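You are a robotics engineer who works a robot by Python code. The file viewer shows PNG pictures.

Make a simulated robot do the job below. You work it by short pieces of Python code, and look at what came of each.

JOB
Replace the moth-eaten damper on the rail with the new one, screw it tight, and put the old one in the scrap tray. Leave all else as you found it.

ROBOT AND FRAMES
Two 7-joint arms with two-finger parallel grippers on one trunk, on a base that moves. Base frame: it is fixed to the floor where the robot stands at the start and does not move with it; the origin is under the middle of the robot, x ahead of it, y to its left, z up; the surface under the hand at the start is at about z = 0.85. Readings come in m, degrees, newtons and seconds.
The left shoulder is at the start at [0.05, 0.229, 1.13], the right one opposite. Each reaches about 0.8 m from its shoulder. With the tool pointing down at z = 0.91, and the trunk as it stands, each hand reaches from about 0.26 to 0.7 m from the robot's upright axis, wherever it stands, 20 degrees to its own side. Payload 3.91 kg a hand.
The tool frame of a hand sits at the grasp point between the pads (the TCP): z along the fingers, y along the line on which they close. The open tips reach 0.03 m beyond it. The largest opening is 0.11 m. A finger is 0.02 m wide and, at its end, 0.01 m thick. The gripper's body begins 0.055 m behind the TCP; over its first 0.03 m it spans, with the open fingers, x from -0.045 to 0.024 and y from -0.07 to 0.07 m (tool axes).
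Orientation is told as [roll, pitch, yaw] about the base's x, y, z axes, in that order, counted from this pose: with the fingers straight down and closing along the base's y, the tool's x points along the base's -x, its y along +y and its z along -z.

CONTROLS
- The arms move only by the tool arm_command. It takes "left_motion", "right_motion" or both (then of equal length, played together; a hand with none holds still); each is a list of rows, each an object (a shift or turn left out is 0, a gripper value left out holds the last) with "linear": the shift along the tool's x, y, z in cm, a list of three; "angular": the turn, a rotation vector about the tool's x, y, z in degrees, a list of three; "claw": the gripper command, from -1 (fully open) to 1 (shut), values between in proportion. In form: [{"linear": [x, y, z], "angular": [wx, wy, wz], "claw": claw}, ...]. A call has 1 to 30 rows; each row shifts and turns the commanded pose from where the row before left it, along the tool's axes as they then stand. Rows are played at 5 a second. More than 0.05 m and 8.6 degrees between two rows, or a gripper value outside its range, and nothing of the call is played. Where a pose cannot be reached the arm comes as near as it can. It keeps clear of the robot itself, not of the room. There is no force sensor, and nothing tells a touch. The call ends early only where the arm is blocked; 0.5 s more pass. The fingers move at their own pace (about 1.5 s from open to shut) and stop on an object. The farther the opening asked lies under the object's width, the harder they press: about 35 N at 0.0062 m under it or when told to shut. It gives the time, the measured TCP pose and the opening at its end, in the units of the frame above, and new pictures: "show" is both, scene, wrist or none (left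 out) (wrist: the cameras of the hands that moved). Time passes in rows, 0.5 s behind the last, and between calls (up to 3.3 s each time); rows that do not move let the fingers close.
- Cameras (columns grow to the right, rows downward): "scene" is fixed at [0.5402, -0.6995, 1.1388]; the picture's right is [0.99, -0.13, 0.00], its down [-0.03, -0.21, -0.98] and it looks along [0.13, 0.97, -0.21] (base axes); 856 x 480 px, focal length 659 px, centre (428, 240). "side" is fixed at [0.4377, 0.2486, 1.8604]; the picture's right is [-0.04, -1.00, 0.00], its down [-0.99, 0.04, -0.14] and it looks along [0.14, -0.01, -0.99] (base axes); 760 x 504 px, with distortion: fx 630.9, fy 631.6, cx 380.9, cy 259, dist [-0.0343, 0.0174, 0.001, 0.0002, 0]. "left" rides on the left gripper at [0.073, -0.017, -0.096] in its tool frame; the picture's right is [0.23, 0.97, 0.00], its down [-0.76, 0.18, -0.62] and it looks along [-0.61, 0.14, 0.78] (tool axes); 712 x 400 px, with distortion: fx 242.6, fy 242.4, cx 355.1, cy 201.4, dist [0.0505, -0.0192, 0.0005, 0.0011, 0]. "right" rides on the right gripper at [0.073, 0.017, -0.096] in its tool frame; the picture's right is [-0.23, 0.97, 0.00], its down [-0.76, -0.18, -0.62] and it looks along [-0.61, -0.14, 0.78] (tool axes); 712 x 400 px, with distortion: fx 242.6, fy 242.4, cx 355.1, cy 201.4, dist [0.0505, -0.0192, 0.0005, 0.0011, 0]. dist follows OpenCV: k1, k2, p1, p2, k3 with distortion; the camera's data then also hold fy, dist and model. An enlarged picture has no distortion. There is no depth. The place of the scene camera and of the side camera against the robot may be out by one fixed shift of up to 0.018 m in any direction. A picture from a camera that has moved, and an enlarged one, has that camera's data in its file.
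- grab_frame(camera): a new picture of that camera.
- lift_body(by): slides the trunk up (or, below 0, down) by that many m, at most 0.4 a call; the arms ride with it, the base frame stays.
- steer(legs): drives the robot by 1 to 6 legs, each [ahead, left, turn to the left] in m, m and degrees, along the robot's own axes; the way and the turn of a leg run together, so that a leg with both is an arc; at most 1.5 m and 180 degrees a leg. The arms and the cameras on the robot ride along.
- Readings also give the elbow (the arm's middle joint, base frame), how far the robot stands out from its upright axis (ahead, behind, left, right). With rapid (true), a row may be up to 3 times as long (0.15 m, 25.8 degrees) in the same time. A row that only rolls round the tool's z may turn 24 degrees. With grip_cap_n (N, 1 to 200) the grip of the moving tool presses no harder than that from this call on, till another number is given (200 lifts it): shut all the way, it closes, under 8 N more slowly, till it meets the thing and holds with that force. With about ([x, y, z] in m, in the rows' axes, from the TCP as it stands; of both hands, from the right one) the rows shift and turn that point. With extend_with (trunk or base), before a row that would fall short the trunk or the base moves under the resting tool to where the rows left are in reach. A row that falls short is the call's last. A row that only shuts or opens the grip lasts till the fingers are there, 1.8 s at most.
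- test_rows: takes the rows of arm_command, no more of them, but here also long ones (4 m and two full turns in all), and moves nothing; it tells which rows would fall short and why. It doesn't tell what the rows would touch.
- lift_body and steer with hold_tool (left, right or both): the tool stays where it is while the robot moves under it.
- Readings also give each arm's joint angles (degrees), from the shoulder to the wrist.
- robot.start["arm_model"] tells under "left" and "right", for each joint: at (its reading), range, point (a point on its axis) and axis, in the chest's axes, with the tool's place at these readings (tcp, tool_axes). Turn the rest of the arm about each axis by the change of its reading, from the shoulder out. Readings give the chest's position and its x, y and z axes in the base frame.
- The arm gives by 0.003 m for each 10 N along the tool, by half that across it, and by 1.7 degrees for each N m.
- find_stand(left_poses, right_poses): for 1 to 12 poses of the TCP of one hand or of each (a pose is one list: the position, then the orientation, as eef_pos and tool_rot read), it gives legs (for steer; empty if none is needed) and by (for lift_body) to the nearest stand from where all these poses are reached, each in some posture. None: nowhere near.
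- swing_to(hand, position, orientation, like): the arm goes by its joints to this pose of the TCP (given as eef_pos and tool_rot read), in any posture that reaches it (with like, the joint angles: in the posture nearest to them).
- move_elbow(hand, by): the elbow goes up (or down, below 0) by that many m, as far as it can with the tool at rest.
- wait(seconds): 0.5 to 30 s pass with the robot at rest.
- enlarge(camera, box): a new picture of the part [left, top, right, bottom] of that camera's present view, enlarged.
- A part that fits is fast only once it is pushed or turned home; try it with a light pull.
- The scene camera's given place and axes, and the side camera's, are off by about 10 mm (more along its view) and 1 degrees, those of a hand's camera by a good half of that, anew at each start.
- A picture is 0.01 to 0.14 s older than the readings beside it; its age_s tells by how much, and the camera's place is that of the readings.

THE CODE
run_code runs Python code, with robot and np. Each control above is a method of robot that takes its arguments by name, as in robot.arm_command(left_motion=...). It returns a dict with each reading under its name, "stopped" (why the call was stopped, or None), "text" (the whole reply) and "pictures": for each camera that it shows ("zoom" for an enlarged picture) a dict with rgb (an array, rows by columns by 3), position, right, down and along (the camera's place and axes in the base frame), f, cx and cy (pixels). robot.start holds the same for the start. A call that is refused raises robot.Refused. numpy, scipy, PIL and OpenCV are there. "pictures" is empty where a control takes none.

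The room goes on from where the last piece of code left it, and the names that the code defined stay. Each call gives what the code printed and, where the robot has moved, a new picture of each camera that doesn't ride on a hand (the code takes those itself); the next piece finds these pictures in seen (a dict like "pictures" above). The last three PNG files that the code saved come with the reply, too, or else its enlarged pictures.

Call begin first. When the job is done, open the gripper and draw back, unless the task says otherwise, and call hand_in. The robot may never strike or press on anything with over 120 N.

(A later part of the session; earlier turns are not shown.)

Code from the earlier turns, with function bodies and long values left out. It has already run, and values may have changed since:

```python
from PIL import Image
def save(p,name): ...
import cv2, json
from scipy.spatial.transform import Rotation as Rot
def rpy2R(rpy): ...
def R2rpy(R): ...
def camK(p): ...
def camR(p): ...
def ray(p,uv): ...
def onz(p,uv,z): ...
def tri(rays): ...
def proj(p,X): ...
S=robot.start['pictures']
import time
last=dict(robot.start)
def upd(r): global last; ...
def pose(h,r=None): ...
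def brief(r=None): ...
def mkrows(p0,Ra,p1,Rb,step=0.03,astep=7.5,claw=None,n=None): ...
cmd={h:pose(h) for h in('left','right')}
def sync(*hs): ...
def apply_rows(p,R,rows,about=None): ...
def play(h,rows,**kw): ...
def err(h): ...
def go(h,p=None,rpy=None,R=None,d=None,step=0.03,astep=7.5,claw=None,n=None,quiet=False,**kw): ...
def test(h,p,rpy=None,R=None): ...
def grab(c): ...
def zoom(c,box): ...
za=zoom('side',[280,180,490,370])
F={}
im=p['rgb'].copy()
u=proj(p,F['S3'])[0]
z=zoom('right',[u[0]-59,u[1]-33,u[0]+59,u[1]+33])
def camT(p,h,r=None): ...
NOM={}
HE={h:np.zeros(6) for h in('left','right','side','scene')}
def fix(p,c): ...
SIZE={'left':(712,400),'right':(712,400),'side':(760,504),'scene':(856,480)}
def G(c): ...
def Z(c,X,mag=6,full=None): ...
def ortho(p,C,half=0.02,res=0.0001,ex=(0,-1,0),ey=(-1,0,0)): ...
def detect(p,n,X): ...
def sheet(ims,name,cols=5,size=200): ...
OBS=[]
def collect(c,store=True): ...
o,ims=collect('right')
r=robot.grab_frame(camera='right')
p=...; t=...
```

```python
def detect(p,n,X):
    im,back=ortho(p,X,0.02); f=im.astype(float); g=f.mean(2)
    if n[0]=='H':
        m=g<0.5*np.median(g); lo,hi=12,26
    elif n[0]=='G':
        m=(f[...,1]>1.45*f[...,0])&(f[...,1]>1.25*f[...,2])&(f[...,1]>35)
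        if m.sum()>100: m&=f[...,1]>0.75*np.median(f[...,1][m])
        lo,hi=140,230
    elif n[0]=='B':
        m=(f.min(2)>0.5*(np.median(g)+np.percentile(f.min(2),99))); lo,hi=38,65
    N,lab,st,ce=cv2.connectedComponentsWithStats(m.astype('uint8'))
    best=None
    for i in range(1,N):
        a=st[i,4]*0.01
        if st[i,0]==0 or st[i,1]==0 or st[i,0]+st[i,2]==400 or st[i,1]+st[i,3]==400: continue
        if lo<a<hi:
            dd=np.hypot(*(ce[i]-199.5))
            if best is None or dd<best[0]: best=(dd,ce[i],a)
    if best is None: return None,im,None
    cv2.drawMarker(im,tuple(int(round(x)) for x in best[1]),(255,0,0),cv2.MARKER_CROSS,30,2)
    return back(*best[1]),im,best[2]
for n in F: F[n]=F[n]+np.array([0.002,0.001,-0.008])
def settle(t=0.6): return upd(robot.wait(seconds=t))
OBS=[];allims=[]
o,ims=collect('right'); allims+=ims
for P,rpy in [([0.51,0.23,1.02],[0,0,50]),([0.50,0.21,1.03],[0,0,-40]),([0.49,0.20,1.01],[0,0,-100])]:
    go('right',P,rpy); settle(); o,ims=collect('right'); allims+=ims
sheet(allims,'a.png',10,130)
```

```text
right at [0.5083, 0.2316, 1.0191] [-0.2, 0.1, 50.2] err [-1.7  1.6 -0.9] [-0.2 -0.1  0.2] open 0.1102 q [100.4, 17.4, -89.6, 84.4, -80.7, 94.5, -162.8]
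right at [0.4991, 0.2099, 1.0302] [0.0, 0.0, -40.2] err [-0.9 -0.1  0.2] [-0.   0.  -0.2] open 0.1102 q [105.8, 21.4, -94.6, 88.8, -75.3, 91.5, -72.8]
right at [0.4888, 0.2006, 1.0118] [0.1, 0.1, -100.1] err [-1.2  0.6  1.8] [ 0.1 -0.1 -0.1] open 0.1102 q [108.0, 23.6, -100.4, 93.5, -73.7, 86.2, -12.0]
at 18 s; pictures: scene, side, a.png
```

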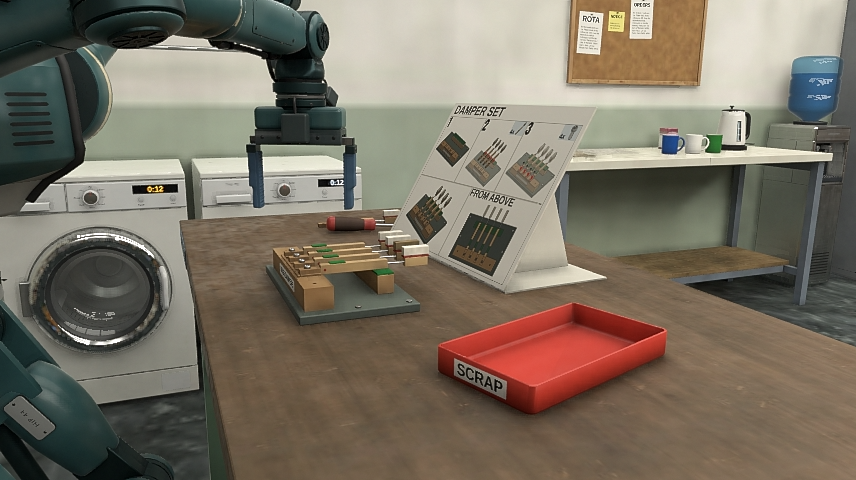

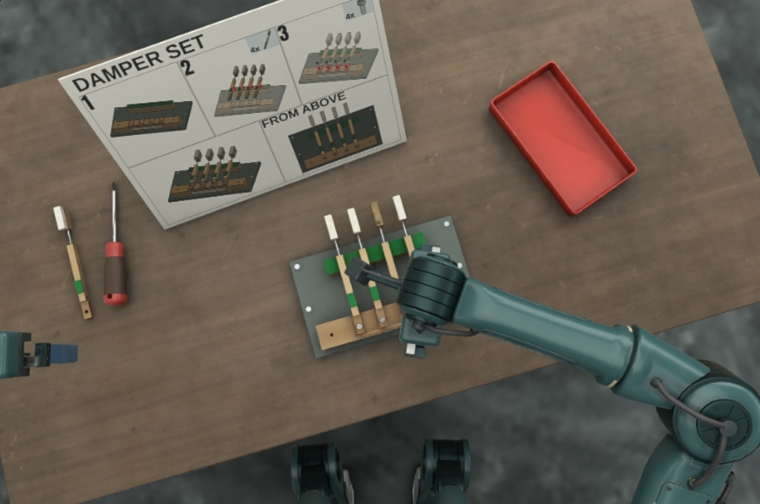

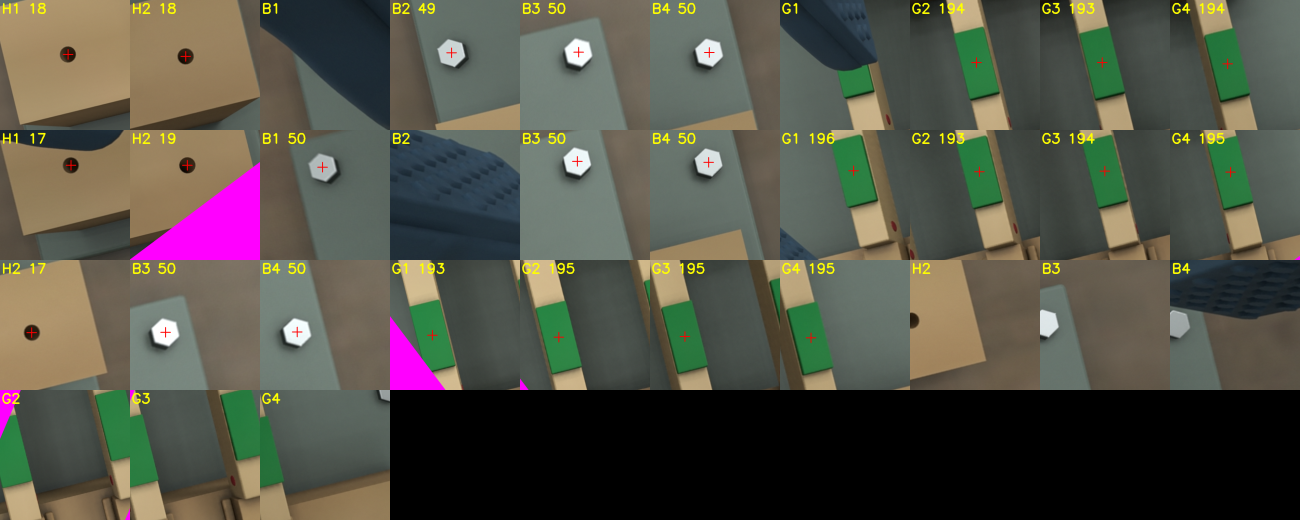

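```python
from scipy.optimize import least_squares
def bundle(cams,use='cam',verbose=True,obs=None):
    obs=[o for o in (obs or OBS) if o['c'] in cams and o['obs']]
    names=[n for n in F if n[0]!='S' and sum(n in o['obs'] for o in obs)>=1]
    x0=np.concatenate([HE[c] for c in cams]+[F[n] for n in names]); k0=6*len(cams)
    def res(x,detail=False):
        out=[];det=[]
        for o in obs:
            e=x[6*cams.index(o['c']):][:6]
            pos,Rc=o['pos'],o['R']
            if use=='tool' and o['tool'] is not None:
                pp,Rt=o['tool']; pos=pp+Rt@MOUNT[o['c']][0]; Rc=Rt@MOUNT[o['c']][1]
            pos=pos+Rc@e[:3]; Rc=Rc@Rot.from_rotvec(e[3:]).as_matrix(); rr=[]
            for n,(v,a,_) in o['obs'].items():
                X=x[k0+3*names.index(n):][:3]; w=Rc@v; d=X-pos; rr.append((d-w*(w@d))*1000)
            out+=rr; det.append((o['c'],len(rr),np.mean(rr,0),np.abs(np.array(rr)-np.mean(rr,0)).max()))
        if detail: return det
        pri=[x[6*i:6*i+6]*np.array([10,10,10,5,5,5]) for i in range(len(cams))]+[(x[k0:]-x0[k0:])*5]
        return np.concatenate([np.ravel(out)]+pri)
    s=least_squares(res,x0,loss='soft_l1',f_scale=0.5,x_scale=0.001)
    if verbose:
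        for d in res(s.x,True): print(d)
        print('rms',np.sqrt(np.mean(s.fun**2)))
    return {c:s.x[6*i:6*i+6] for i,c in enumerate(cams)},{n:s.x[k0+3*i:][:3] for i,n in enumerate(names)}
def adopt(he,f):
    HE.update(he); F.update(f)
    for c in he: print(c,he[c][:3]*1000,np.degrees(he[c][3:]))
he,f=bundle(['right']); adopt(he,f); print(F)
OBS.pop()
allims=[]
o,ims=collect('right'); allims+=ims
for P,rpy in [([0.50,0.21,1.02],[0,0,-165]),([0.50,0.19,1.03],[0,0,-230])]:
    go('right',P,rpy); settle(); o,ims=collect('right'); allims+=ims
    he,f=bundle(['right'],verbose=False); adopt(he,f)
he,f=bundle(['right'])
sheet(allims,'a.png',10,130)
```

```text
('right', 8, array([ 0.0069,  0.0152, -0.016 ]), np.float64(0.2676957222510971))
('right', 9, array([-0.0014, -0.0083,  0.0157]), np.float64(0.19103157918504277))
('right', 7, array([-0.005 , -0.004 , -0.0022]), np.float64(0.09111984469876196))
rms 0.06615521610648004
right [ 7.0863  3.6992 -2.3002] [-0.291   0.7403 -0.6153]
{'H1': array([0.454 , 0.3301, 0.8938]), 'H2': array([0.5041, 0.1395, 0.8944]), 'B1': array([0.5611, 0.3816, 0.8716]), 'B2': array([0.4948, 0.3652, 0.8706]), 'B3': array([0.6277, 0.1449, 0.8662]), 'B4': array([0.5596, 0.127 , 0.8663]), 'G1': array([0.505 , 0.2977, 0.9087]), 'G2': array([0.5141, 0.2627, 0.9092]), 'G3': array([0.5234, 0.2277, 0.9091]), 'G4': array([0.5327, 0.1927, 0.9091]), 'S1': array([0.4594, 0.2765, 0.912 ]), 'S2': array([0.468 , 0.2421, 0.912 ]), 'S3': array([0.476 , 0.2075, 0.912 ]), 'S4': array([0.4846, 0.1729, 0.912 ])}
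right at [0.5002, 0.2102, 1.021] [-0.2, -0.1, -165.1] err [0.2 0.2 1. ] [ 0.2  0.1 -0.1] open 0.1102 q [111.9, 20.2, -105.0, 89.1, -69.0, 83.7, 50.1]
right [ 7.6746 -6.5619 10.3153] [-0.2893  0.2188  0.2301]
right at [0.5005, 0.19, 1.0304] [0.1, 0.1, 130.0] err [0.5 0.  0.4] [-0.1  0.  -0. ] open 0.1102 q [118.8, 21.7, -112.6, 90.8, -63.1, 79.8, 111.3]
right [  7.6262 -15.0022  26.1604] [0.2019 0.1263 0.418 ]
('right', 8, array([0.1042, 0.1587, 0.0632]), np.float64(0.21959908399880337))
('right', 9, array([-0.0438, -0.1271,  0.0541]), np.float64(0.5457296828253719))
('right', 7, array([ 0.0546, -0.0794,  0.0495]), np.float64(0.10035817935730536))
('right', 6, array([ 0.1154,  0.0556, -0.0413]), np.float64(0.4020653655241176))
('right', 9, array([-0.1854,  0.2843,  0.0005]), np.float64(0.7034993975012863))
('right', 7, array([ 0.0074, -0.3196, -0.1957]), np.float64(0.2406405758367741))
rms 0.19475623153078836
at 24 s; pictures: scene, side, a.png
```

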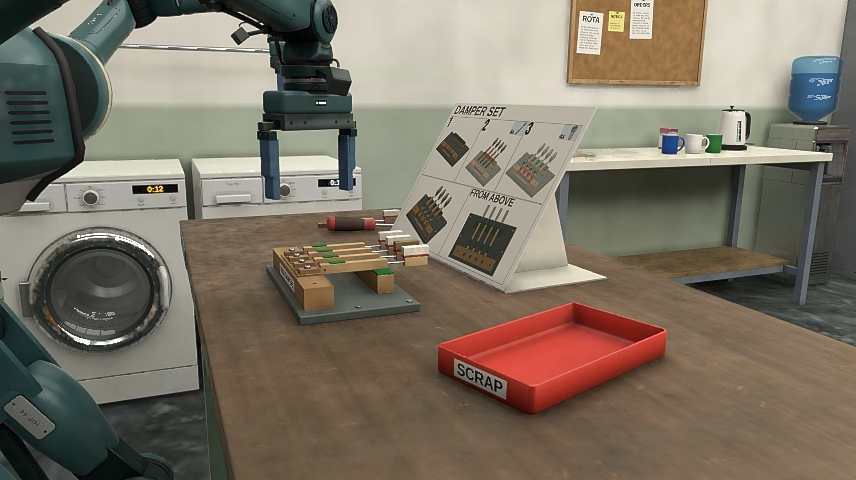

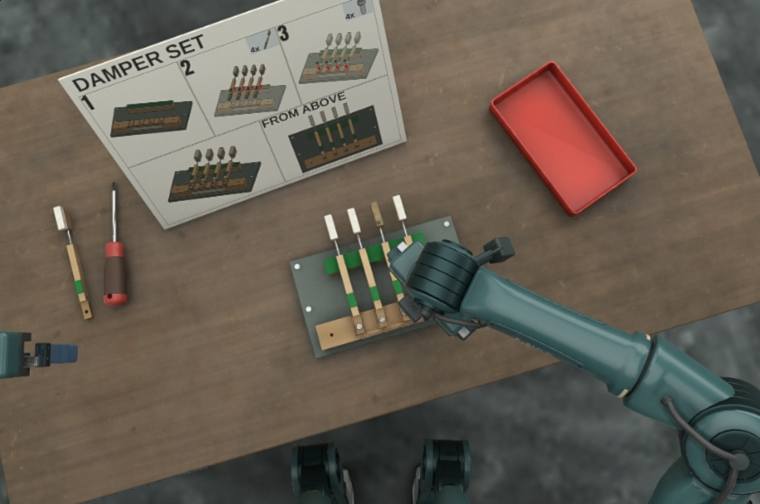

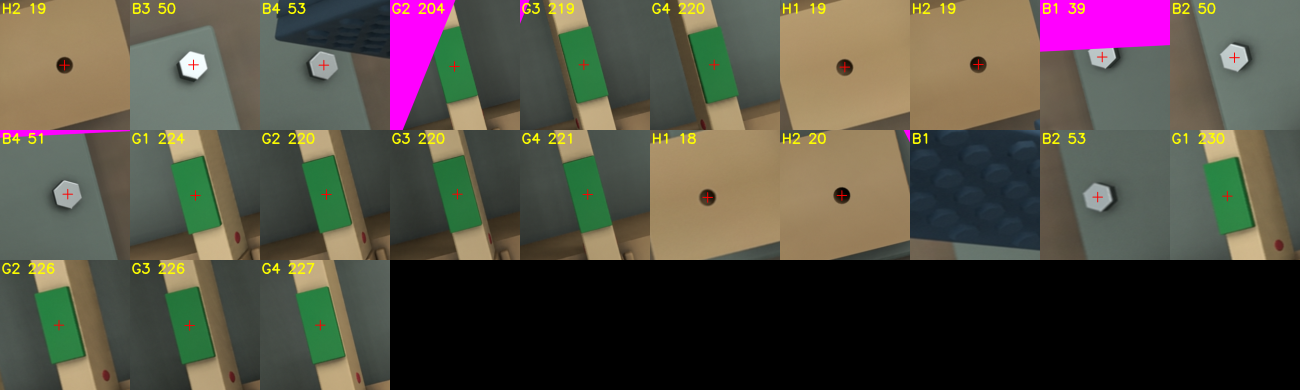

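```python
OBS[3]['obs'].pop('G2'); OBS[4]['obs'].pop('B1')
HE['right']=HE['right']-np.r_[0.03*np.array([0,-0.623,0.782]),0,0,0]
for n in F:
    if n[0]!='S': F[n]=F[n]+[0,0,0.03]
print(F['H1'],HE['right'])
_det=detect
def detect(p,n,X):
    r=_det(p,n,X)
    if r[0] is not None:
        im,back=ortho(p,r[0],0.012 if n[0]=='G' else 0.006,0.0002)
        if ((im[...,0]==255)&(im[...,1]==0)).any(): return None,r[1],None
    return r
allims=[]
go('right',[0.49,0.19,1.05],[0,0,-110])
for P,rpy in [([0.49,0.20,1.03],[0,0,0]),([0.49,0.21,1.01],[0,25,10]),([0.50,0.21,1.0],[0,-25,10]),([0.49,0.17,1.0],[30,10,10]),([0.49,0.25,1.01],[-20,10,10])]:
    t=test('right',P,rpy)
    if 'every row' not in t: print(t); continue
    go('right',P,rpy); settle(); o,ims=collect('right'); allims+=ims
    he,f=bundle(['right'],verbose=False)
    if rpy[1]!=0: adopt(he,f)
he,f=bundle(['right'])
sheet(allims,'a.png',10,130)
```

```text
[0.457  0.3287 0.8939] [0.0076 0.0037 0.0027 0.0035 0.0022 0.0073]
right at [0.4903, 0.1907, 1.049] [0.3, 0.1, -109.8] err [ 0.3  0.7 -1. ] [-0.  -0.3  0.2] open 0.1102 q [110.8, 24.9, -97.5, 92.4, -71.4, 90.6, -3.9]
right at [0.4896, 0.2, 1.0296] [-0.1, 0.0, 0.4] err [-0.4 -0.  -0.4] [-0.1 -0.   0.4] open 0.1102 q [103.0, 23.8, -90.4, 92.4, -78.0, 94.4, -111.4]
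right at [0.4899, 0.2104, 1.0082] [0.3, 25.1, 10.4] err [-0.1  0.4 -1.8] [0.2 0.1 0.3] open 0.1102 q [100.6, 12.4, -97.2, 68.4, -60.1, 106.6, -132.5]
right [7.3814 4.393  0.4432] [ 0.1614  0.394  -0.027 ]
right at [0.4982, 0.2108, 1.0006] [0.0, -25.2, 9.9] err [-1.8  0.8  0.6] [ 0.  -0.2 -0.1] open 0.1102 q [107.6, 28.1, -101.6, 111.0, -101.2, 74.4, -104.2]
right [7.6049 3.7125 0.4691] [0.0722 0.3228 0.0476]
right at [0.4897, 0.1715, 0.9994] [30.4, 9.9, 10.3] err [-0.3  1.5 -0.6] [ 0.4 -0.   0.2] open 0.1102 q [92.8, 38.6, -88.5, 90.3, -58.7, 79.9, -137.5]
right [7.4054 3.9664 0.7988] [0.0503 0.3634 0.0408]
right at [0.4894, 0.2501, 1.0105] [-20.0, 9.8, 9.8] err [-0.6  0.1  0.5] [ 0.  -0.2 -0.2] open 0.1102 q [108.8, 0.5, -106.4, 72.2, -69.9, 103.2, -124.6]
right [ 7.663   3.3653 -0.7113] [-0.068   0.2266  0.2293]
('right', 8, array([-0.3144,  0.1966, -0.0997]), np.float64(0.2662882292826553))
('right', 9, array([-0.0564,  0.0689,  0.0823]), np.float64(0.5103106674576501))
('right', 7, array([-0.0553,  0.1516, -0.0331]), np.float64(0.2572914104171772))
('right', 5, array([-0.07  ,  0.0334, -0.0324]), np.float64(0.19472073636951914))
('right', 8, array([-0.2056,  0.4068,  0.0604]), np.float64(0.3769580246019398))
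('right', 7, array([-0.0288, -0.9096, -0.5215]), np.float64(0.46375405819557014))
('right', 10, array([0.4442, 0.0772, 0.1107]), np.float64(0.3713302003455904))
('right', 7, array([-0.1102,  0.6179, -0.0175]), np.float64(0.3220638931540937))
('right', 8, array([0.1225, 0.0698, 0.0433]), np.float64(0.32993157639837034))
('right', 8, array([ 0.3968, -0.7069, -0.1004]), np.float64(0.9260033273355873))
('right', 8, array([-0.1354, -0.8659,  0.3935]), np.float64(0.8687771851119356))
rms 0.3647136385194171
at 41 s; pictures: scene, side, a.png
```

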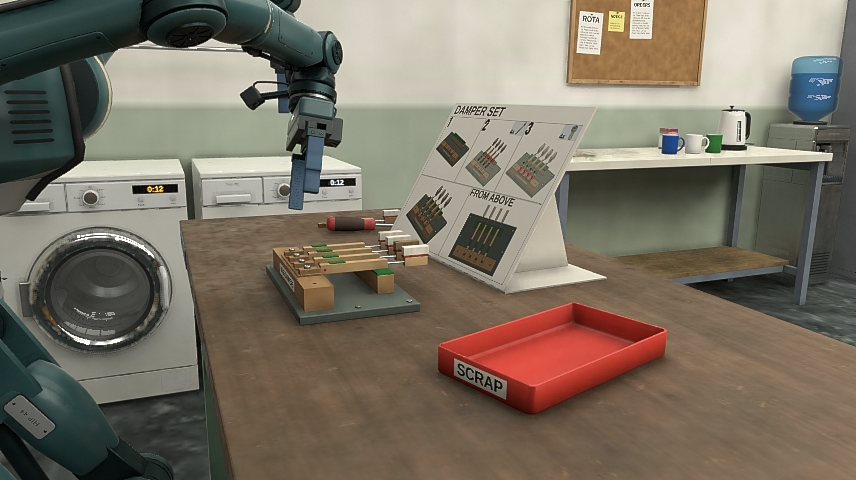

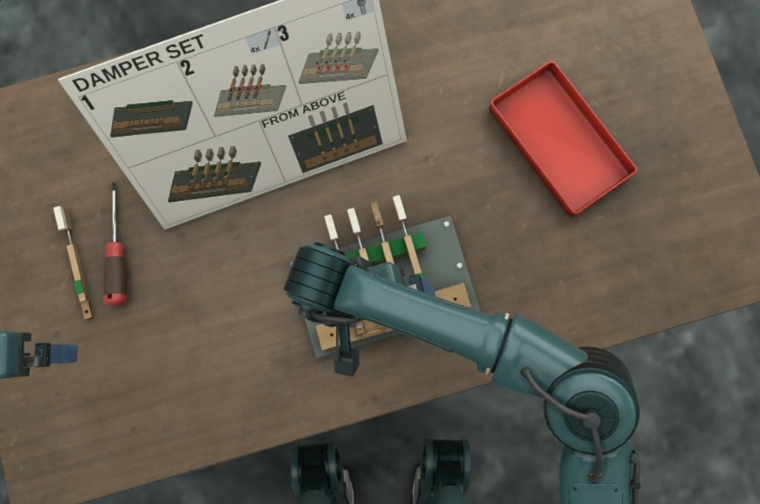

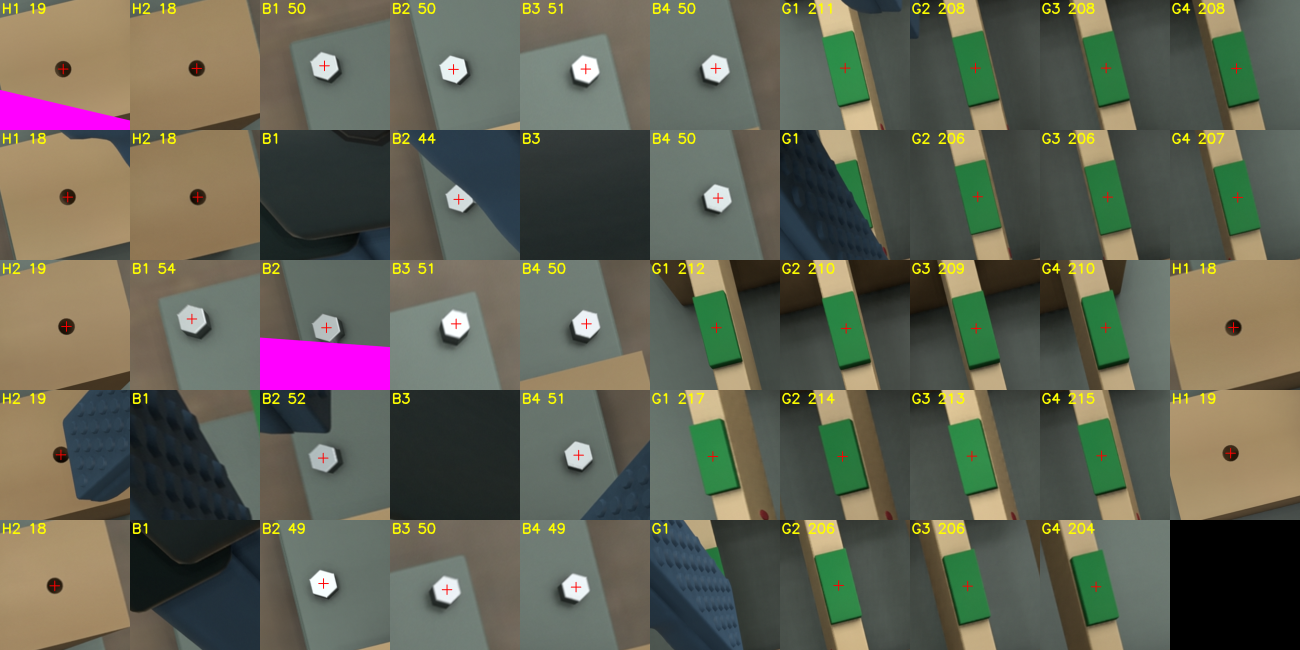

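```python
OBS[7]['obs'].pop('B2')
go('right',[0.40,0.0,1.10],[0,0,0])
print(F)
t=test('left',[0.49,0.30,1.06],[0,0,0]); print(t)
go('left',[0.49,0.30,1.06],[0,0,0])
go('left',[0.50,0.24,1.02],[0,0,0]); settle()
allims=[]
o,ims=collect('left'); allims+=ims
he,f=bundle(['right','left'],verbose=False); adopt(he,f)
sheet(allims,'a.png',10,130)
```

```text
right at [0.3998, -0.0009, 1.0994] [0.0, 0.0, 0.2] err [-0.2 -0.9 -0.6] [ 0.  -0.   0.2] open 0.1102 q [125.1, 61.8, -100.1, 115.5, -66.0, 101.8, -125.5]
{'H1': array([0.4555, 0.3312, 0.8921]), 'H2': array([0.5028, 0.1389, 0.8912]), 'B1': array([0.5669, 0.3864, 0.8624]), 'B2': array([0.4981, 0.3688, 0.8638]), 'B3': array([0.6282, 0.1417, 0.8608]), 'B4': array([0.5586, 0.125 , 0.8618]), 'G1': array([0.5061, 0.2981, 0.9065]), 'G2': array([0.5149, 0.2627, 0.9064]), 'G3': array([0.5237, 0.2274, 0.9062]), 'G4': array([0.5325, 0.192 , 0.9061]), 'S1': array([0.4594, 0.2765, 0.912 ]), 'S2': array([0.468 , 0.2421, 0.912 ]), 'S3': array([0.476 , 0.2075, 0.912 ]), 'S4': array([0.4846, 0.1729, 0.912 ])}
left hand would fall short: row 8, 9 (row 8: joint 1, 2 at its end (1 is at the shoulder); short by 0.045 m and 0.0 degrees; another posture of the arm reaches the last pose; with extend_with the robot looks for a place from which the rows are in reach)
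left at [0.476, 0.3861, 1.0759] [-0.1, -0.3, 0.0] err [-14.   86.1  15.9] [-0.1 -0.3 -0. ] open 0.1099 q [-66.1, 146.6, 83.5, 97.8, 110.4, -93.9, 64.0]
left at [0.4764, 0.3863, 1.0737] [-0.1, -0.3, 0.0] err [-23.6 146.3  53.7] [-0.1 -0.3 -0. ] open 0.1099 q [-66.1, 146.7, 83.4, 98.0, 110.5, -93.7, 64.1]
right [ 7.8098  3.3936 -0.5584] [-0.0521  0.1805  0.2512]
left [0.7296 0.8552 0.6656] [ 0.3338 -0.3248  0.3352]
at 47 s; pictures: scene, side, a.png
```

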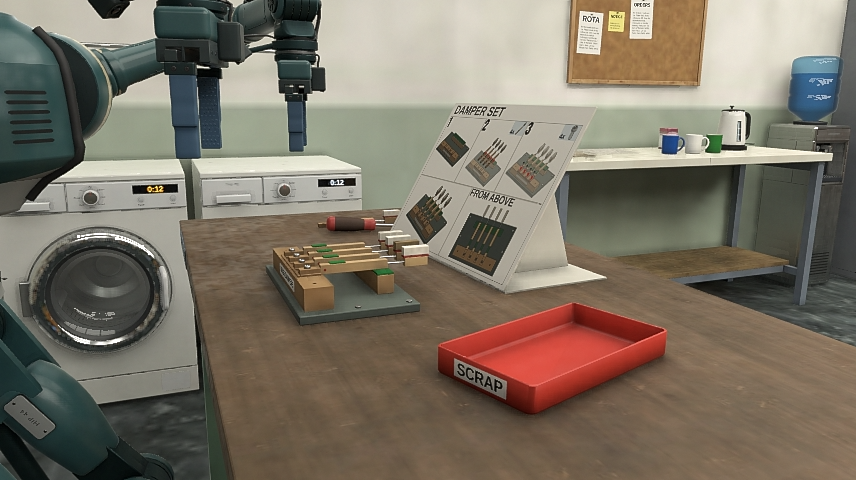

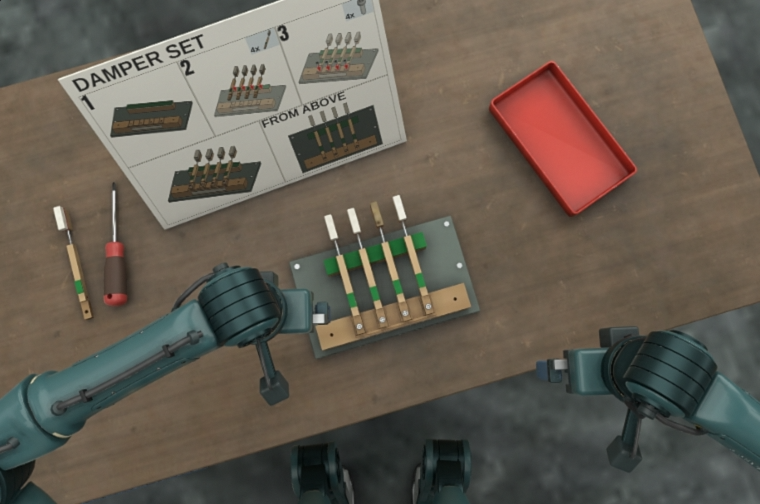

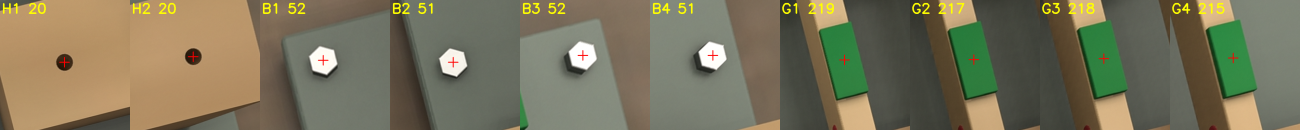

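```python
sync('left')
AM=robot.start['arm_model']
def fk(h,q,pts=False):
    m=AM[h]; R=np.eye(3); t=np.zeros(3); P=[]
    for i in range(7):
        a=np.array(m['axis'][i]);a/=np.linalg.norm(a); c=np.array(m['point'][i]); P.append(R@c+t)
        Ri=Rot.from_rotvec(a*np.radians(q[i]-m['at'][i])).as_matrix()
        t=t+R@(c-Ri@c); R=R@Ri
    C=np.array(last['chest axes']).T; c0=np.array(last['chest position'])
    p=c0+C@(R@np.array(m['tcp'])+t); Rt=C@R@np.array(m['tool_axes']).T
    u,s,vt=np.linalg.svd(Rt)
    return (p,u@vt,[c0+C@x for x in P]) if pts else (p,u@vt)
for h in('left','right'): print(fk(h,last[h+'_joint angles'])[0],pose(h)[0],R2rpy(fk(h,last[h+'_joint angles'])[1]))
def ik(h,p,R,q0,w=0.02):
    lo,hi=np.array(AM[h]['range']).T; q0=np.clip(np.array(q0,float),lo+1,hi-1)
    def f(q):
        pp,RR=fk(h,q); return np.r_[(pp-p)*1000,np.degrees(Rot.from_matrix(RR@R.T).as_rotvec())*3,w*(q-q0)]
    s=least_squares(f,q0,bounds=(lo,hi)); return s.x,np.linalg.norm(s.fun[:6])
def iks(h,p,R,n=16):
    lo,hi=np.array(AM[h]['range']).T; rng=np.random.default_rng(0); out=[]
    for i in range(n):
        q,e=ik(h,np.array(p),R,lo+(hi-lo)*rng.uniform(.1,.9,7),0.003)
        if e<1: out.append((np.min(np.minimum(q-lo,hi-q)),q,fk(h,q,True)[2][3]))
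    for m,q,el in sorted(out,key=lambda x:-x[0]): print(np.round(q),'margin %.0f'%m,'elbow',np.round(el,2))
iks('left',[0.49,0.24,1.02],rpy2R([0,0,0]))
def play(h,rows,**kw):
    for i in range(0,len(rows),30):
        ch=rows[i:i+30]
        r=upd(robot.arm_command(**{h+'_motion':ch},**kw))
        tgt=apply_rows(*cmd[h],ch)
        extra=[l for l in r['text'].split('\n') if 'short' in l or 'block' in l]
        if r['stopped'] or extra:
            sync(h); raise RuntimeError('STOPPED %s %s'%(r['stopped'],extra))
        cmd[h]=tgt
    return r
print(last['text'])
```

```text
[0.4761 0.3854 1.0738] [0.4763 0.3862 1.0735] [-0.2057 -0.2329 -0.1317]
[ 0.4008 -0.0005  1.0993] [ 0.4001 -0.0008  1.0993] [-0.0799  0.1012  0.0988]
[ 108.    8.  -99.   82.  -71.   86. -109.] margin 29 elbow [0.38 0.52 1.22]
[ 108.    8.  -99.   82.  -72.   87. -109.] margin 28 elbow [0.38 0.52 1.22]
[ 124.    2. -121.   82.  131.  -71.   62.] margin 25 elbow [0.34 0.49 1.3 ]
[  95.    8.  -82.   82.  -86.   99. -106.] margin 16 elbow [0.39 0.52 1.16]
[  81.    4.  -62.   82.   76. -115.   72.] margin 0 elbow [0.39 0.5  1.09]
[  81.    4.  -62.   82. -104.  115. -108.] margin 0 elbow [0.39 0.5  1.09]
[  81.    4.  -62.   82.   76. -115.   72.] margin 0 elbow [0.39 0.5  1.09]
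[  81.    4.  -62.   82.   76. -115.   72.] margin 0 elbow [0.39 0.5  1.09]
clock: 46.8
left_eef_pos: [0.4763, 0.3862, 1.0735]
left_tool_rot: [-0.1, -0.2, -0.1]
left_opening: 0.1099
left_joint angles: [-66.1, 146.7, 83.4, 98.0, 110.5, -93.6, 64.1]
left_elbow: [0.3288, 0.6472, 1.2363]
right_eef_pos: [0.4001, -0.0008, 1.0993]
right_tool_rot: [-0.1, 0.1, 0.2]
right_opening: 0.1102
right_joint angles: [125.1, 61.7, -100.2, 115.4, -66.0, 101.8, -125.4]
right_elbow: [0.2185, -0.2275, 1.2258]
trunk travel left (down, up): [-0.349, 0.154]
robot x, y, heading: [0.0278, 0.2662, -0.1]
stands out: [0.49, 0.295, 0.445, 0.558]
chest position: [0.0309, 0.2645, 1.1291]
chest axes: [[1.0, 0.0, 0.0], [0.0, 1.0, 0.0], [0.0, 0.0, 1.0]]
at 47 s; pictures: none, as the robot has not moved
```

```python
go('left',[0.40,0.60,1.16],[0,0,0])
q,e=ik('left',np.array([0.42,0.58,1.15]),rpy2R([0,0,0]),[115,40,-95,100,-65,100,-110]); print(q,e)
try:
    r=upd(robot.swing_to(hand='left',position=[0.42,0.58,1.15],orientation=[0,0,0],like=q.tolist())); sync(); print(r['text'])
except robot.Refused as ex: print('refused',ex)
```

```text
left at [0.4027, 0.6005, 1.1592] [-0.2, -0.3, -0.1] err [ 2.7  0.5 -0.8] [-0.2 -0.3 -0.1] open 0.1099 q [-35.0, 115.3, 64.3, 104.7, 118.0, -108.1, 39.3]
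[ 122.3832   62.8393  -90.675   103.5817  -67.7791  113.3281 -134.7026] 0.004614648760528664
clock: 55.8
left_eef_pos: [0.4203, 0.5792, 1.1504]
left_tool_rot: [0.2, -0.1, -0.2]
left_opening: 0.1099
left_joint angles: [128.7, 62.7, -98.9, 103.7, -66.2, 110.3, -136.3]
left_elbow: [0.2078, 0.7565, 1.2296]
right_eef_pos: [0.3999, -0.001, 1.0995]
right_tool_rot: [-0.1, 0.1, 0.2]
right_opening: 0.1102
right_joint angles: [125.4, 61.7, -100.6, 115.5, -66.0, 101.7, -125.5]
right_elbow: [0.2147, -0.2287, 1.224]
trunk travel left (down, up): [-0.349, 0.154]
robot x, y, heading: [0.0278, 0.2662, -0.1]
stands out: [0.438, 0.295, 0.56, 0.558]
chest position: [0.0296, 0.2649, 1.1307]
chest axes: [[1.0, 0.0, 0.0001], [0.0, 1.0, 0.0], [-0.0001, 0.0, 1.0]]
at 56 s; pictures: scene, side
```

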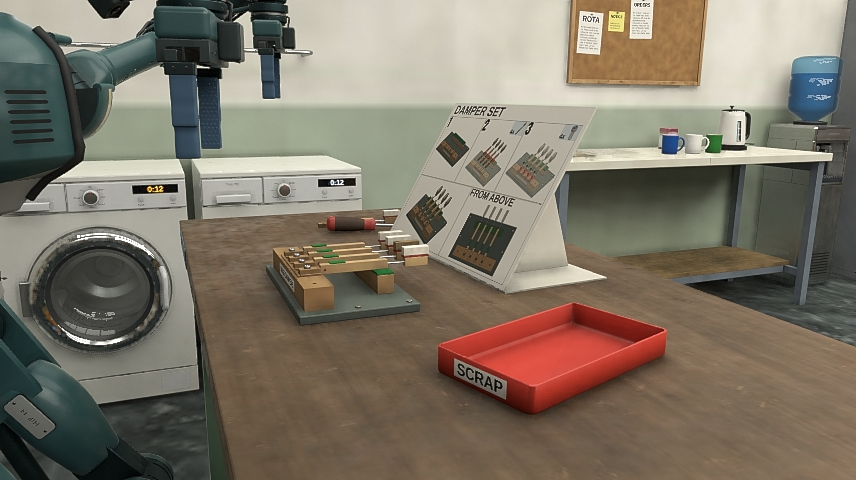

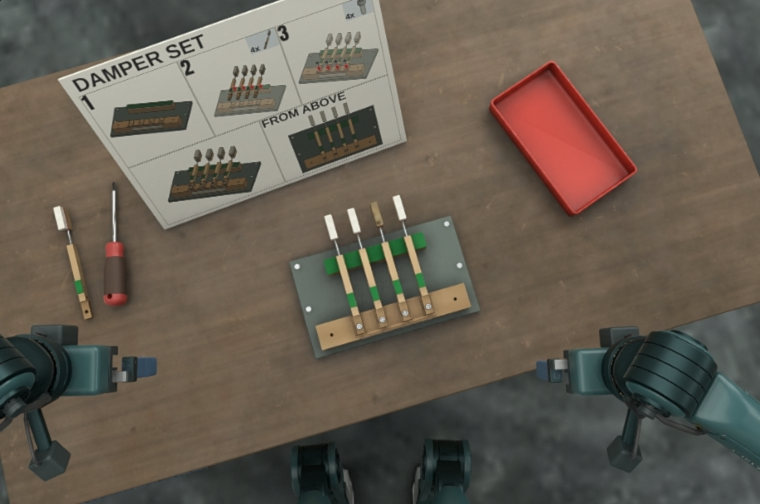

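```python
cmd['left']=(np.array([0.42,0.58,1.15]),rpy2R([0,0,0]))
allims=[]
F0=dict(F)
HE['side'][:3]=camR(S['side']).T@np.array([-0.005,0.007,-0.014])
o,ims=collect('side'); allims+=ims
def sgo(h,P,rpy=None,R=None,**kw):
    t=test(h,P,rpy,R)
    if 'every row' not in t: print('SKIP',P,rpy,t); return False
    go(h,P,rpy,R,**kw); return True
sgo('left',[0.47,0.33,1.07],[0,0,0])
for P,rpy in [([0.50,0.24,1.02],[0,0,0]),([0.50,0.25,1.02],[0,0,70]),([0.50,0.24,1.02],[0,0,140]),([0.50,0.24,1.02],[0,0,200])]:
    if not sgo('left',P,rpy): continue
    settle(); o,ims=collect('left'); allims+=ims
he,f=bundle(['right','left'],verbose=True); adopt(he,f)
sheet(allims,'a.png',10,130)
```

```text
left at [0.4703, 0.3303, 1.0713] [0.2, 0.0, -0.1] err [0.3 0.3 1.3] [ 0.2 -0.  -0.1] open 0.1099 q [116.8, 23.8, -100.5, 94.4, -65.7, 89.2, -112.0]
left at [0.4991, 0.2395, 1.0201] [0.2, 0.0, -0.2] err [-0.9 -0.5  0.1] [ 0.2 -0.  -0.2] open 0.1099 q [110.1, 6.8, -102.6, 78.6, -68.4, 84.7, -111.7]
left at [0.5, 0.2504, 1.0184] [0.2, -0.1, 70.2] err [ 0.   0.4 -1.6] [0.2 0.2 0.2] open 0.1099 q [114.9, 7.2, -109.7, 80.1, -62.3, 79.7, -43.7]
left at [0.5005, 0.2399, 1.0191] [0.1, 0.1, 140.0] err [ 0.5 -0.1 -0.9] [-0.1 -0.  -0. ] open 0.1099 q [121.7, 2.2, -119.7, 78.3, -51.4, 73.2, 21.6]
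left at [0.501, 0.2415, 1.0199] [0.2, 0.0, -159.9] err [ 1.   1.5 -0.1] [-0.2 -0.1  0.1] open 0.1099 q [128.3, -2.0, -129.4, 78.7, -39.8, 67.3, 75.8]
('right', 8, array([-0.4022,  0.2294, -0.0919]), np.float64(0.42367331094479793))
('right', 9, array([-0.2909, -0.0526, -0.0249]), np.float64(0.40207480260052686))
('right', 7, array([-0.2188,  0.0969, -0.0731]), np.float64(0.2012959578724353))
('right', 5, array([-0.2043, -0.0274, -0.0168]), np.float64(0.10372970108852297))
('right', 8, array([-0.4071,  0.4314,  0.104 ]), np.float64(0.3409313673869879))
('right', 7, array([-0.1344, -0.773 , -0.4665]), np.float64(0.43981275135947834))
('right', 10, array([0.4085, 0.1411, 0.1008]), np.float64(0.3984925099563386))
('right', 6, array([-0.0134,  0.4716, -0.0221]), np.float64(0.25421425881500964))
('right', 8, array([0.0953, 0.1561, 0.0529]), np.float64(0.22357497464327564))
('right', 8, array([ 0.3748, -0.5768, -0.0502]), np.float64(0.7672450649302167))
('right', 8, array([-0.1257, -1.1559,  0.5503]), np.float64(1.1959287111564312))
('left', 10, array([-0.07  ,  0.0408, -0.0683]), np.float64(0.5565685497963414))
('left', 8, array([-0.1016, -0.0427, -0.1043]), np.float64(0.2700804613737168))
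('left', 7, array([0.6794, 0.1924, 0.193 ]), np.float64(0.2621560247555428))
('left', 7, array([-0.0026,  0.3527,  0.1099]), np.float64(0.27962898042970175))
('left', 9, array([ 0.568 , -0.5622, -0.0408]), np.float64(0.6863643618459012))
rms 0.3721607716801966
right [7.5927 2.9389 0.764 ] [-0.0876  0.2871  0.0852]
left [-1.5013 -1.3195  0.5429] [ 0.0405 -0.1184  0.2711]
at 69 s; pictures: scene, side, a.png
```

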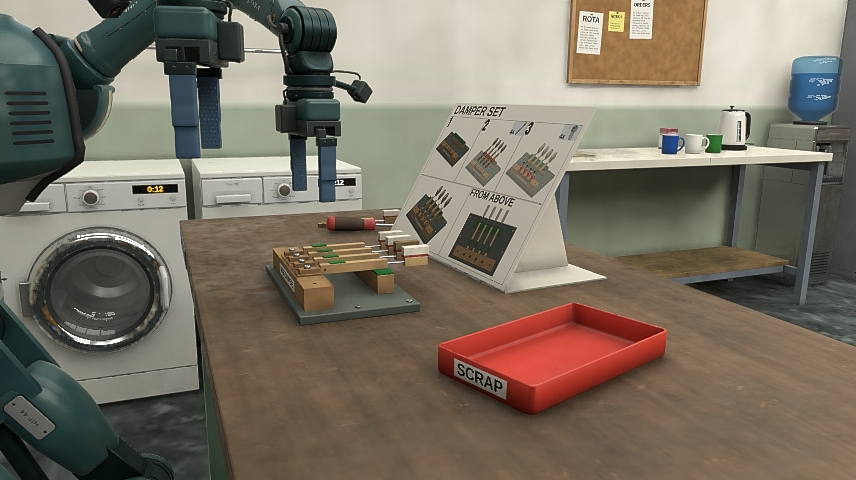

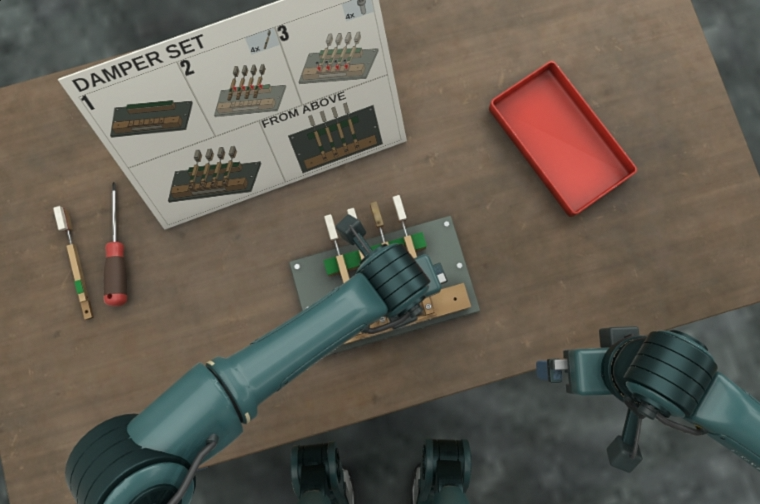

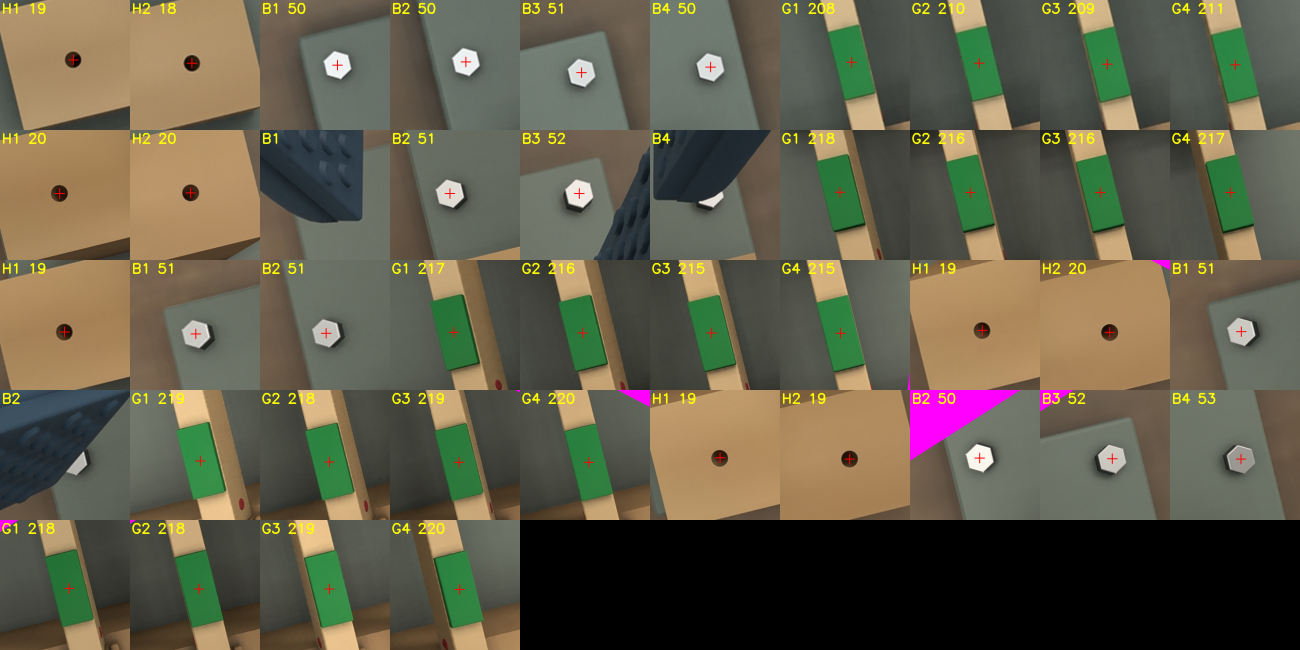

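```python
allims=[]
sgo('left',[0.49,0.26,1.03],[0,0,100])
for P,rpy in [([0.49,0.25,1.02],[0,0,10]),([0.47,0.24,1.0],[0,20,14]),([0.49,0.23,1.0],[0,-25,14]),([0.49,0.27,1.0],[-30,0,14])]:
    if not sgo('left',P,rpy): continue
    settle(); o,ims=collect('left'); allims+=ims
sheet(allims,'a.png',10,130)
from scipy.sparse import lil_matrix
def bundle2(cams,use='cam',sp=0.5,sr=0.12,so=0.08):
    obs=[o for o in OBS if o['c'] in cams and o['obs']]
    names=[n for n in F if n[0]!='S']
    k0=6*len(cams);k1=k0+3*len(names)
    x0=np.concatenate([HE[c] for c in cams]+[F[n] for n in names]+[np.zeros(6*len(obs))])
    def res(x):
        out=[]
        for j,o in enumerate(obs):
            e=x[6*cams.index(o['c']):][:6]; pv=x[k1+6*j:][:6]
            pos,Rc=o['pos'],o['R']
            if use=='tool' and o['tool'] is not None:
                pp,Rt=o['tool']; pos=pp+Rt@MOUNT[o['c']][0]; Rc=Rt@MOUNT[o['c']][1]
            pos=pos+Rc@e[:3]+pv[:3]; Rc=Rot.from_rotvec(pv[3:]).as_matrix()@Rc@Rot.from_rotvec(e[3:]).as_matrix()
            ns=list(o['obs']); X=np.array([x[k0+3*names.index(n):][:3] for n in ns]); W=np.array([o['obs'][n][0] for n in ns])@Rc.T
            d=X-pos; out.append(((d-W*(W*d).sum(1)[:,None])*1000/so).ravel())
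            k=1 if o['tool'] is not None else 100
            out.append(k*np.r_[pv[:3]*1000/sp,np.degrees(pv[3:])/sr])
        for i,c in enumerate(cams): out.append(np.r_[x[6*i:6*i+3]/0.01,x[6*i+3:6*i+6]/0.02])
        return np.concatenate(out)
    s=least_squares(res,x0,loss='soft_l1',f_scale=2,x_scale=0.001,max_nfev=40)
    pv=s.x[k1:].reshape(-1,6)
    print('cost',s.cost,len(s.fun),'view rms',np.sqrt((pv[:,:3]**2).mean(0))*1000,np.degrees(np.sqrt((pv[:,3:]**2).mean(0))))
    return {c:s.x[6*i:6*i+6] for i,c in enumerate(cams)},{n:s.x[k0+3*i:][:3] for i,n in enumerate(names)},pv
MOUNT={}
for h in('left','right'):
    ts=[o['tool'][1].T@(o['pos']-o['tool'][0]) for o in OBS if o['c']==h]; Rs=Rot.from_matrix([o['tool'][1].T@o['R'] for o in OBS if o['c']==h])
    MOUNT[h]=(np.mean(ts,0),Rs.mean().as_matrix()); print(h,MOUNT[h][0],np.std(ts,0),np.degrees((Rs.mean().inv()*Rs).as_rotvec().std(0)))
he2,f2,pv2=bundle2(['right','left','side'],'tool')
he,f,pv=bundle2(['right','left','side'],'cam'); adopt(he,f)
for c in he2: print(c,he2[c][:3]*1000,np.degrees(he2[c][3:]))
for n in f: print(n,f[n],f2[n])
```

```text
left at [0.4904, 0.2595, 1.0302] [-0.1, 0.5, 99.9] err [ 0.4 -0.5  0.2] [-0.5 -0.2 -0.1] open 0.1099 q [119.7, 8.7, -113.0, 83.7, -58.0, 77.3, -14.8]
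left at [0.4904, 0.2496, 1.0208] [-0.1, 0.2, 10.2] err [ 0.4 -0.4  0.8] [-0.1  0.2  0.2] open 0.1099 q [110.8, 9.2, -102.7, 82.4, -68.1, 84.1, -100.1]
left at [0.4693, 0.2391, 1.0011] [-0.1, 19.7, 14.0] err [-0.7 -0.9  1.1] [-0.  -0.3  0. ] open 0.1099 q [102.8, 7.8, -99.6, 73.1, -56.2, 90.6, -102.6]
left at [0.4903, 0.2309, 1.0004] [-0.5, -25.1, 14.2] err [0.3 0.9 0.4] [-0.4 -0.2 -0. ] open 0.1099 q [118.2, 3.1, -111.7, 96.4, -88.4, 73.8, -74.9]
left at [0.4895, 0.2711, 0.9994] [-30.2, -0.3, 14.2] err [-0.5  1.1 -0.6] [-0.1 -0.3  0.2] open 0.1099 q [104.5, 31.3, -101.3, 103.4, -75.4, 53.6, -96.9]
left [ 0.0726 -0.0165 -0.0961] [0.0009 0.0005 0.0007] [0.0736 0.0649 0.0563]
right [ 0.0721  0.0172 -0.0958] [0.0004 0.001  0.0008] [0.0822 0.0766 0.0852]
cost 39.80997296045453 648 view rms [0.5566 0.4369 0.4796] [0.0497 0.0403 0.0438]
cost 40.83264614180869 648 view rms [0.3968 0.3897 0.6927] [0.0426 0.0409 0.0462]
right [7.308  1.8059 0.6396] [-0.2945  0.3674  0.0421]
left [-0.24   -1.8276  1.1905] [ 0.0116 -0.3357  0.0317]
side [-6.3238  9.2162  1.7059] [ 0.0952 -0.1051 -0.3348]
right [7.3126 1.8519 0.9723] [-0.3103  0.3569  0.0418]
left [-0.3566 -1.7076  1.5422] [ 0.0145 -0.3497  0.0311]
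side [-6.1964  9.3714  5.1288] [ 0.0955 -0.0992 -0.3238]
H1 [0.455  0.3303 0.8916] [0.4553 0.3298 0.8922]
H2 [0.5028 0.1396 0.8916] [0.5028 0.1399 0.8924]
B1 [0.5654 0.3848 0.8637] [0.5652 0.384  0.8644]
B2 [0.4974 0.3678 0.8636] [0.4974 0.3671 0.8644]
B3 [0.626  0.1436 0.8636] [0.6254 0.1438 0.8646]
B4 [0.5579 0.1265 0.8636] [0.5576 0.1268 0.8646]
G1 [0.5056 0.2975 0.9064] [0.5057 0.2971 0.907 ]
G2 [0.5144 0.2625 0.9064] [0.5144 0.2622 0.907 ]
G3 [0.5232 0.2274 0.9064] [0.5231 0.2273 0.907 ]
G4 [0.532  0.1924 0.9064] [0.5319 0.1924 0.9071]
at 81 s; pictures: scene, side, a.png
```

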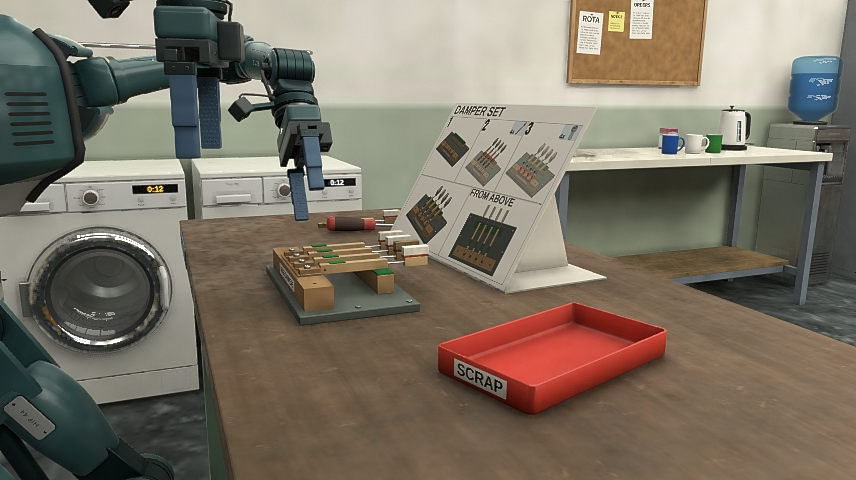

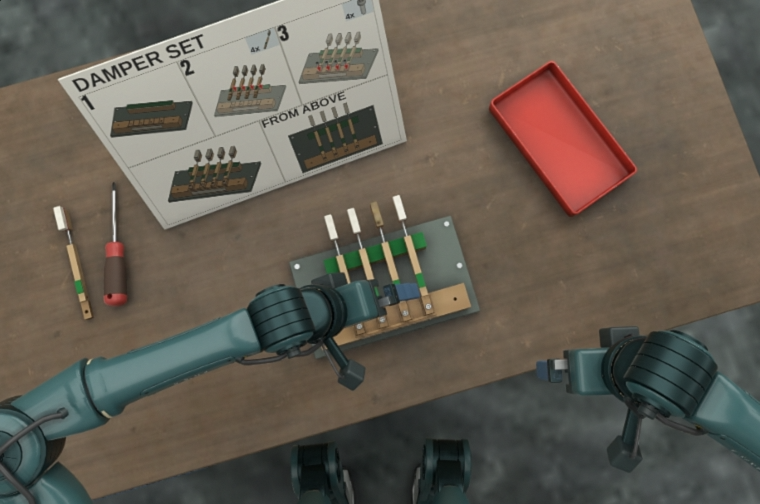

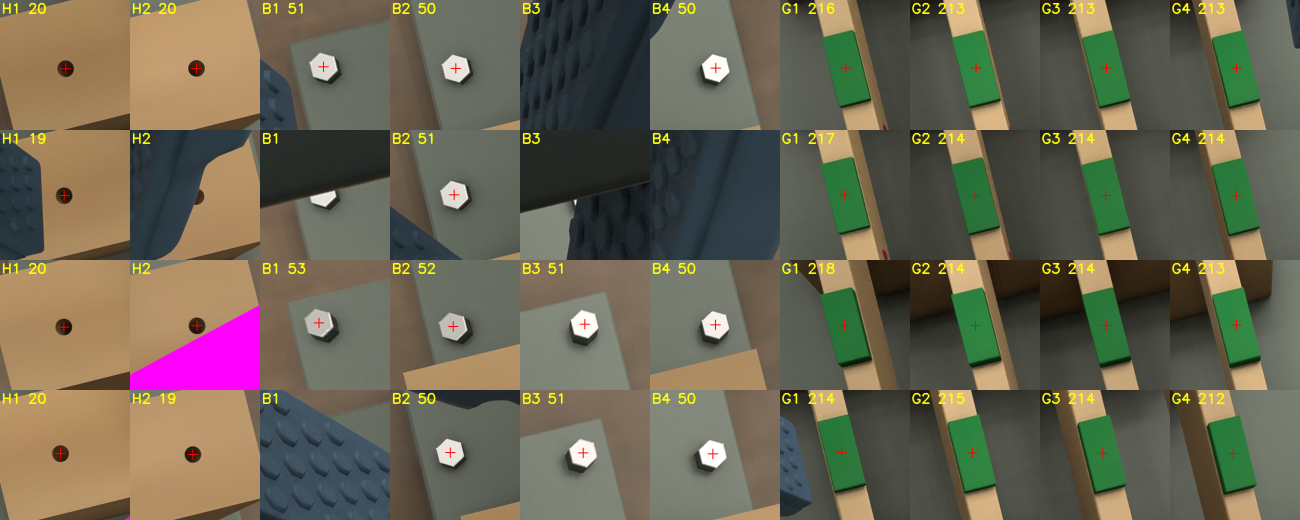

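```python
adopt(he2,f2)
U=np.array([np.cos(np.radians(14.07)),np.sin(np.radians(14.07)),0]); V=np.array([-U[1],U[0],0]); Zv=np.array([0,0,1.])
O=(F['H1']+F['H2'])/2; print(O,np.degrees(np.arctan2(F['G4'][0]-F['G1'][0],F['G1'][1]-F['G4'][1])),np.degrees(np.arctan2(F['B3'][0]-F['B1'][0],F['B1'][1]-F['B3'][1])))
def L(X): return np.array([(X-O)@U,(X-O)@V,(X-O)[2]])*1000
def W(u,v,z): return O+(u*U+v*V+z*Zv)/1000
for n in F: print(n,L(F[n]))
def grid(p,C,half,res=0.0001,ex=None,ey=None,stepmm=5,lab=None):
    ex=-V if ex is None else np.array(ex,float); ey=-U if ey is None else np.array(ey,float)
    im,back=ortho(p,C,half,res,ex,ey); im=np.ascontiguousarray(im); h,w=im.shape[:2]; ov=im.copy()
    for k in range(-60,61):
        x=(w-1)/2+k*stepmm/1000/res; y=(h-1)/2+k*stepmm/1000/res
        col=(255,255,0) if k==0 else (0,255,255)
        if 0<=x<w: cv2.line(ov,(int(round(x)),0),(int(round(x)),h),col,1); cv2.putText(im,'%g'%(k*stepmm),(int(x)+2,12),0,0.4,(255,255,255),1); cv2.putText(ov,'%g'%(k*stepmm),(int(x)+2,12),0,0.4,(255,255,255),1)
        if 0<=y<h: cv2.line(ov,(0,int(round(y))),(w,int(round(y))),col,1); cv2.putText(im,'%g'%(-k*stepmm),(2,int(y)-2),0,0.4,(255,255,255),1); cv2.putText(ov,'%g'%(-k*stepmm),(2,int(y)-2),0,0.4,(255,255,255),1)
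    return cv2.addWeighted(im,0.65,ov,0.35,0)
def sv(im,name): Image.fromarray(im).save(name)
sgo('left',[0.46,0.45,1.08],[0,0,0])
zz=Z('side',W(0,-18,12)); sv(grid(zz,W(0,-18,12),(0.05,0.03),0.0001),'a.png')
zc=Z('scene',W(20,-18,10),4); im=zc['rgb'].copy()
for n in F:
    if n[0]!='S':
        u=proj(zc,F[n])[0]; cv2.drawMarker(im,tuple(int(round(a)) for a in u),(255,0,0),0,8)
sv(im,'b.png')
```

```text
right [7.3126 1.8519 0.9723] [-0.3103  0.3569  0.0418]
left [-0.3566 -1.7076  1.5422] [ 0.0145 -0.3497  0.0311]
side [-6.1964  9.3714  5.1288] [ 0.0955 -0.0992 -0.3238]
[0.479  0.2349 0.8923] 14.069354941241096 14.06175102352438
H1 [ 0.0259 97.8609 -0.1194]
H2 [ -0.0259 -97.8609   0.1194]
B1 [119.8811 123.7553 -27.8707]
B2 [ 49.9932 123.7686 -27.9339]
B3 [ 119.8454 -123.8809  -27.6629]
B4 [  49.9653 -123.8744  -27.6883]
G1 [40.9571 53.9066 14.6971]
G2 [40.9526 17.9132 14.7144]
G3 [ 40.9414 -18.0527  14.7377]
G4 [ 40.9558 -54.0244  14.7668]
S1 [-8.9171 45.2092 19.6891]
S2 [-8.9752  9.6898 19.6891]
S3 [ -9.5688 -25.7759  19.6891]
S4 [ -9.6281 -61.5083  19.6891]
left at [0.4609, 0.4515, 1.0795] [0.0, 0.0, 0.4] err [ 0.9  1.5 -0.5] [0.  0.  0.4] open 0.1099 q [121.0, 43.8, -103.8, 103.7, -66.9, 92.9, -121.9]
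at 83 s; pictures: scene, side, a.png, b.png
```

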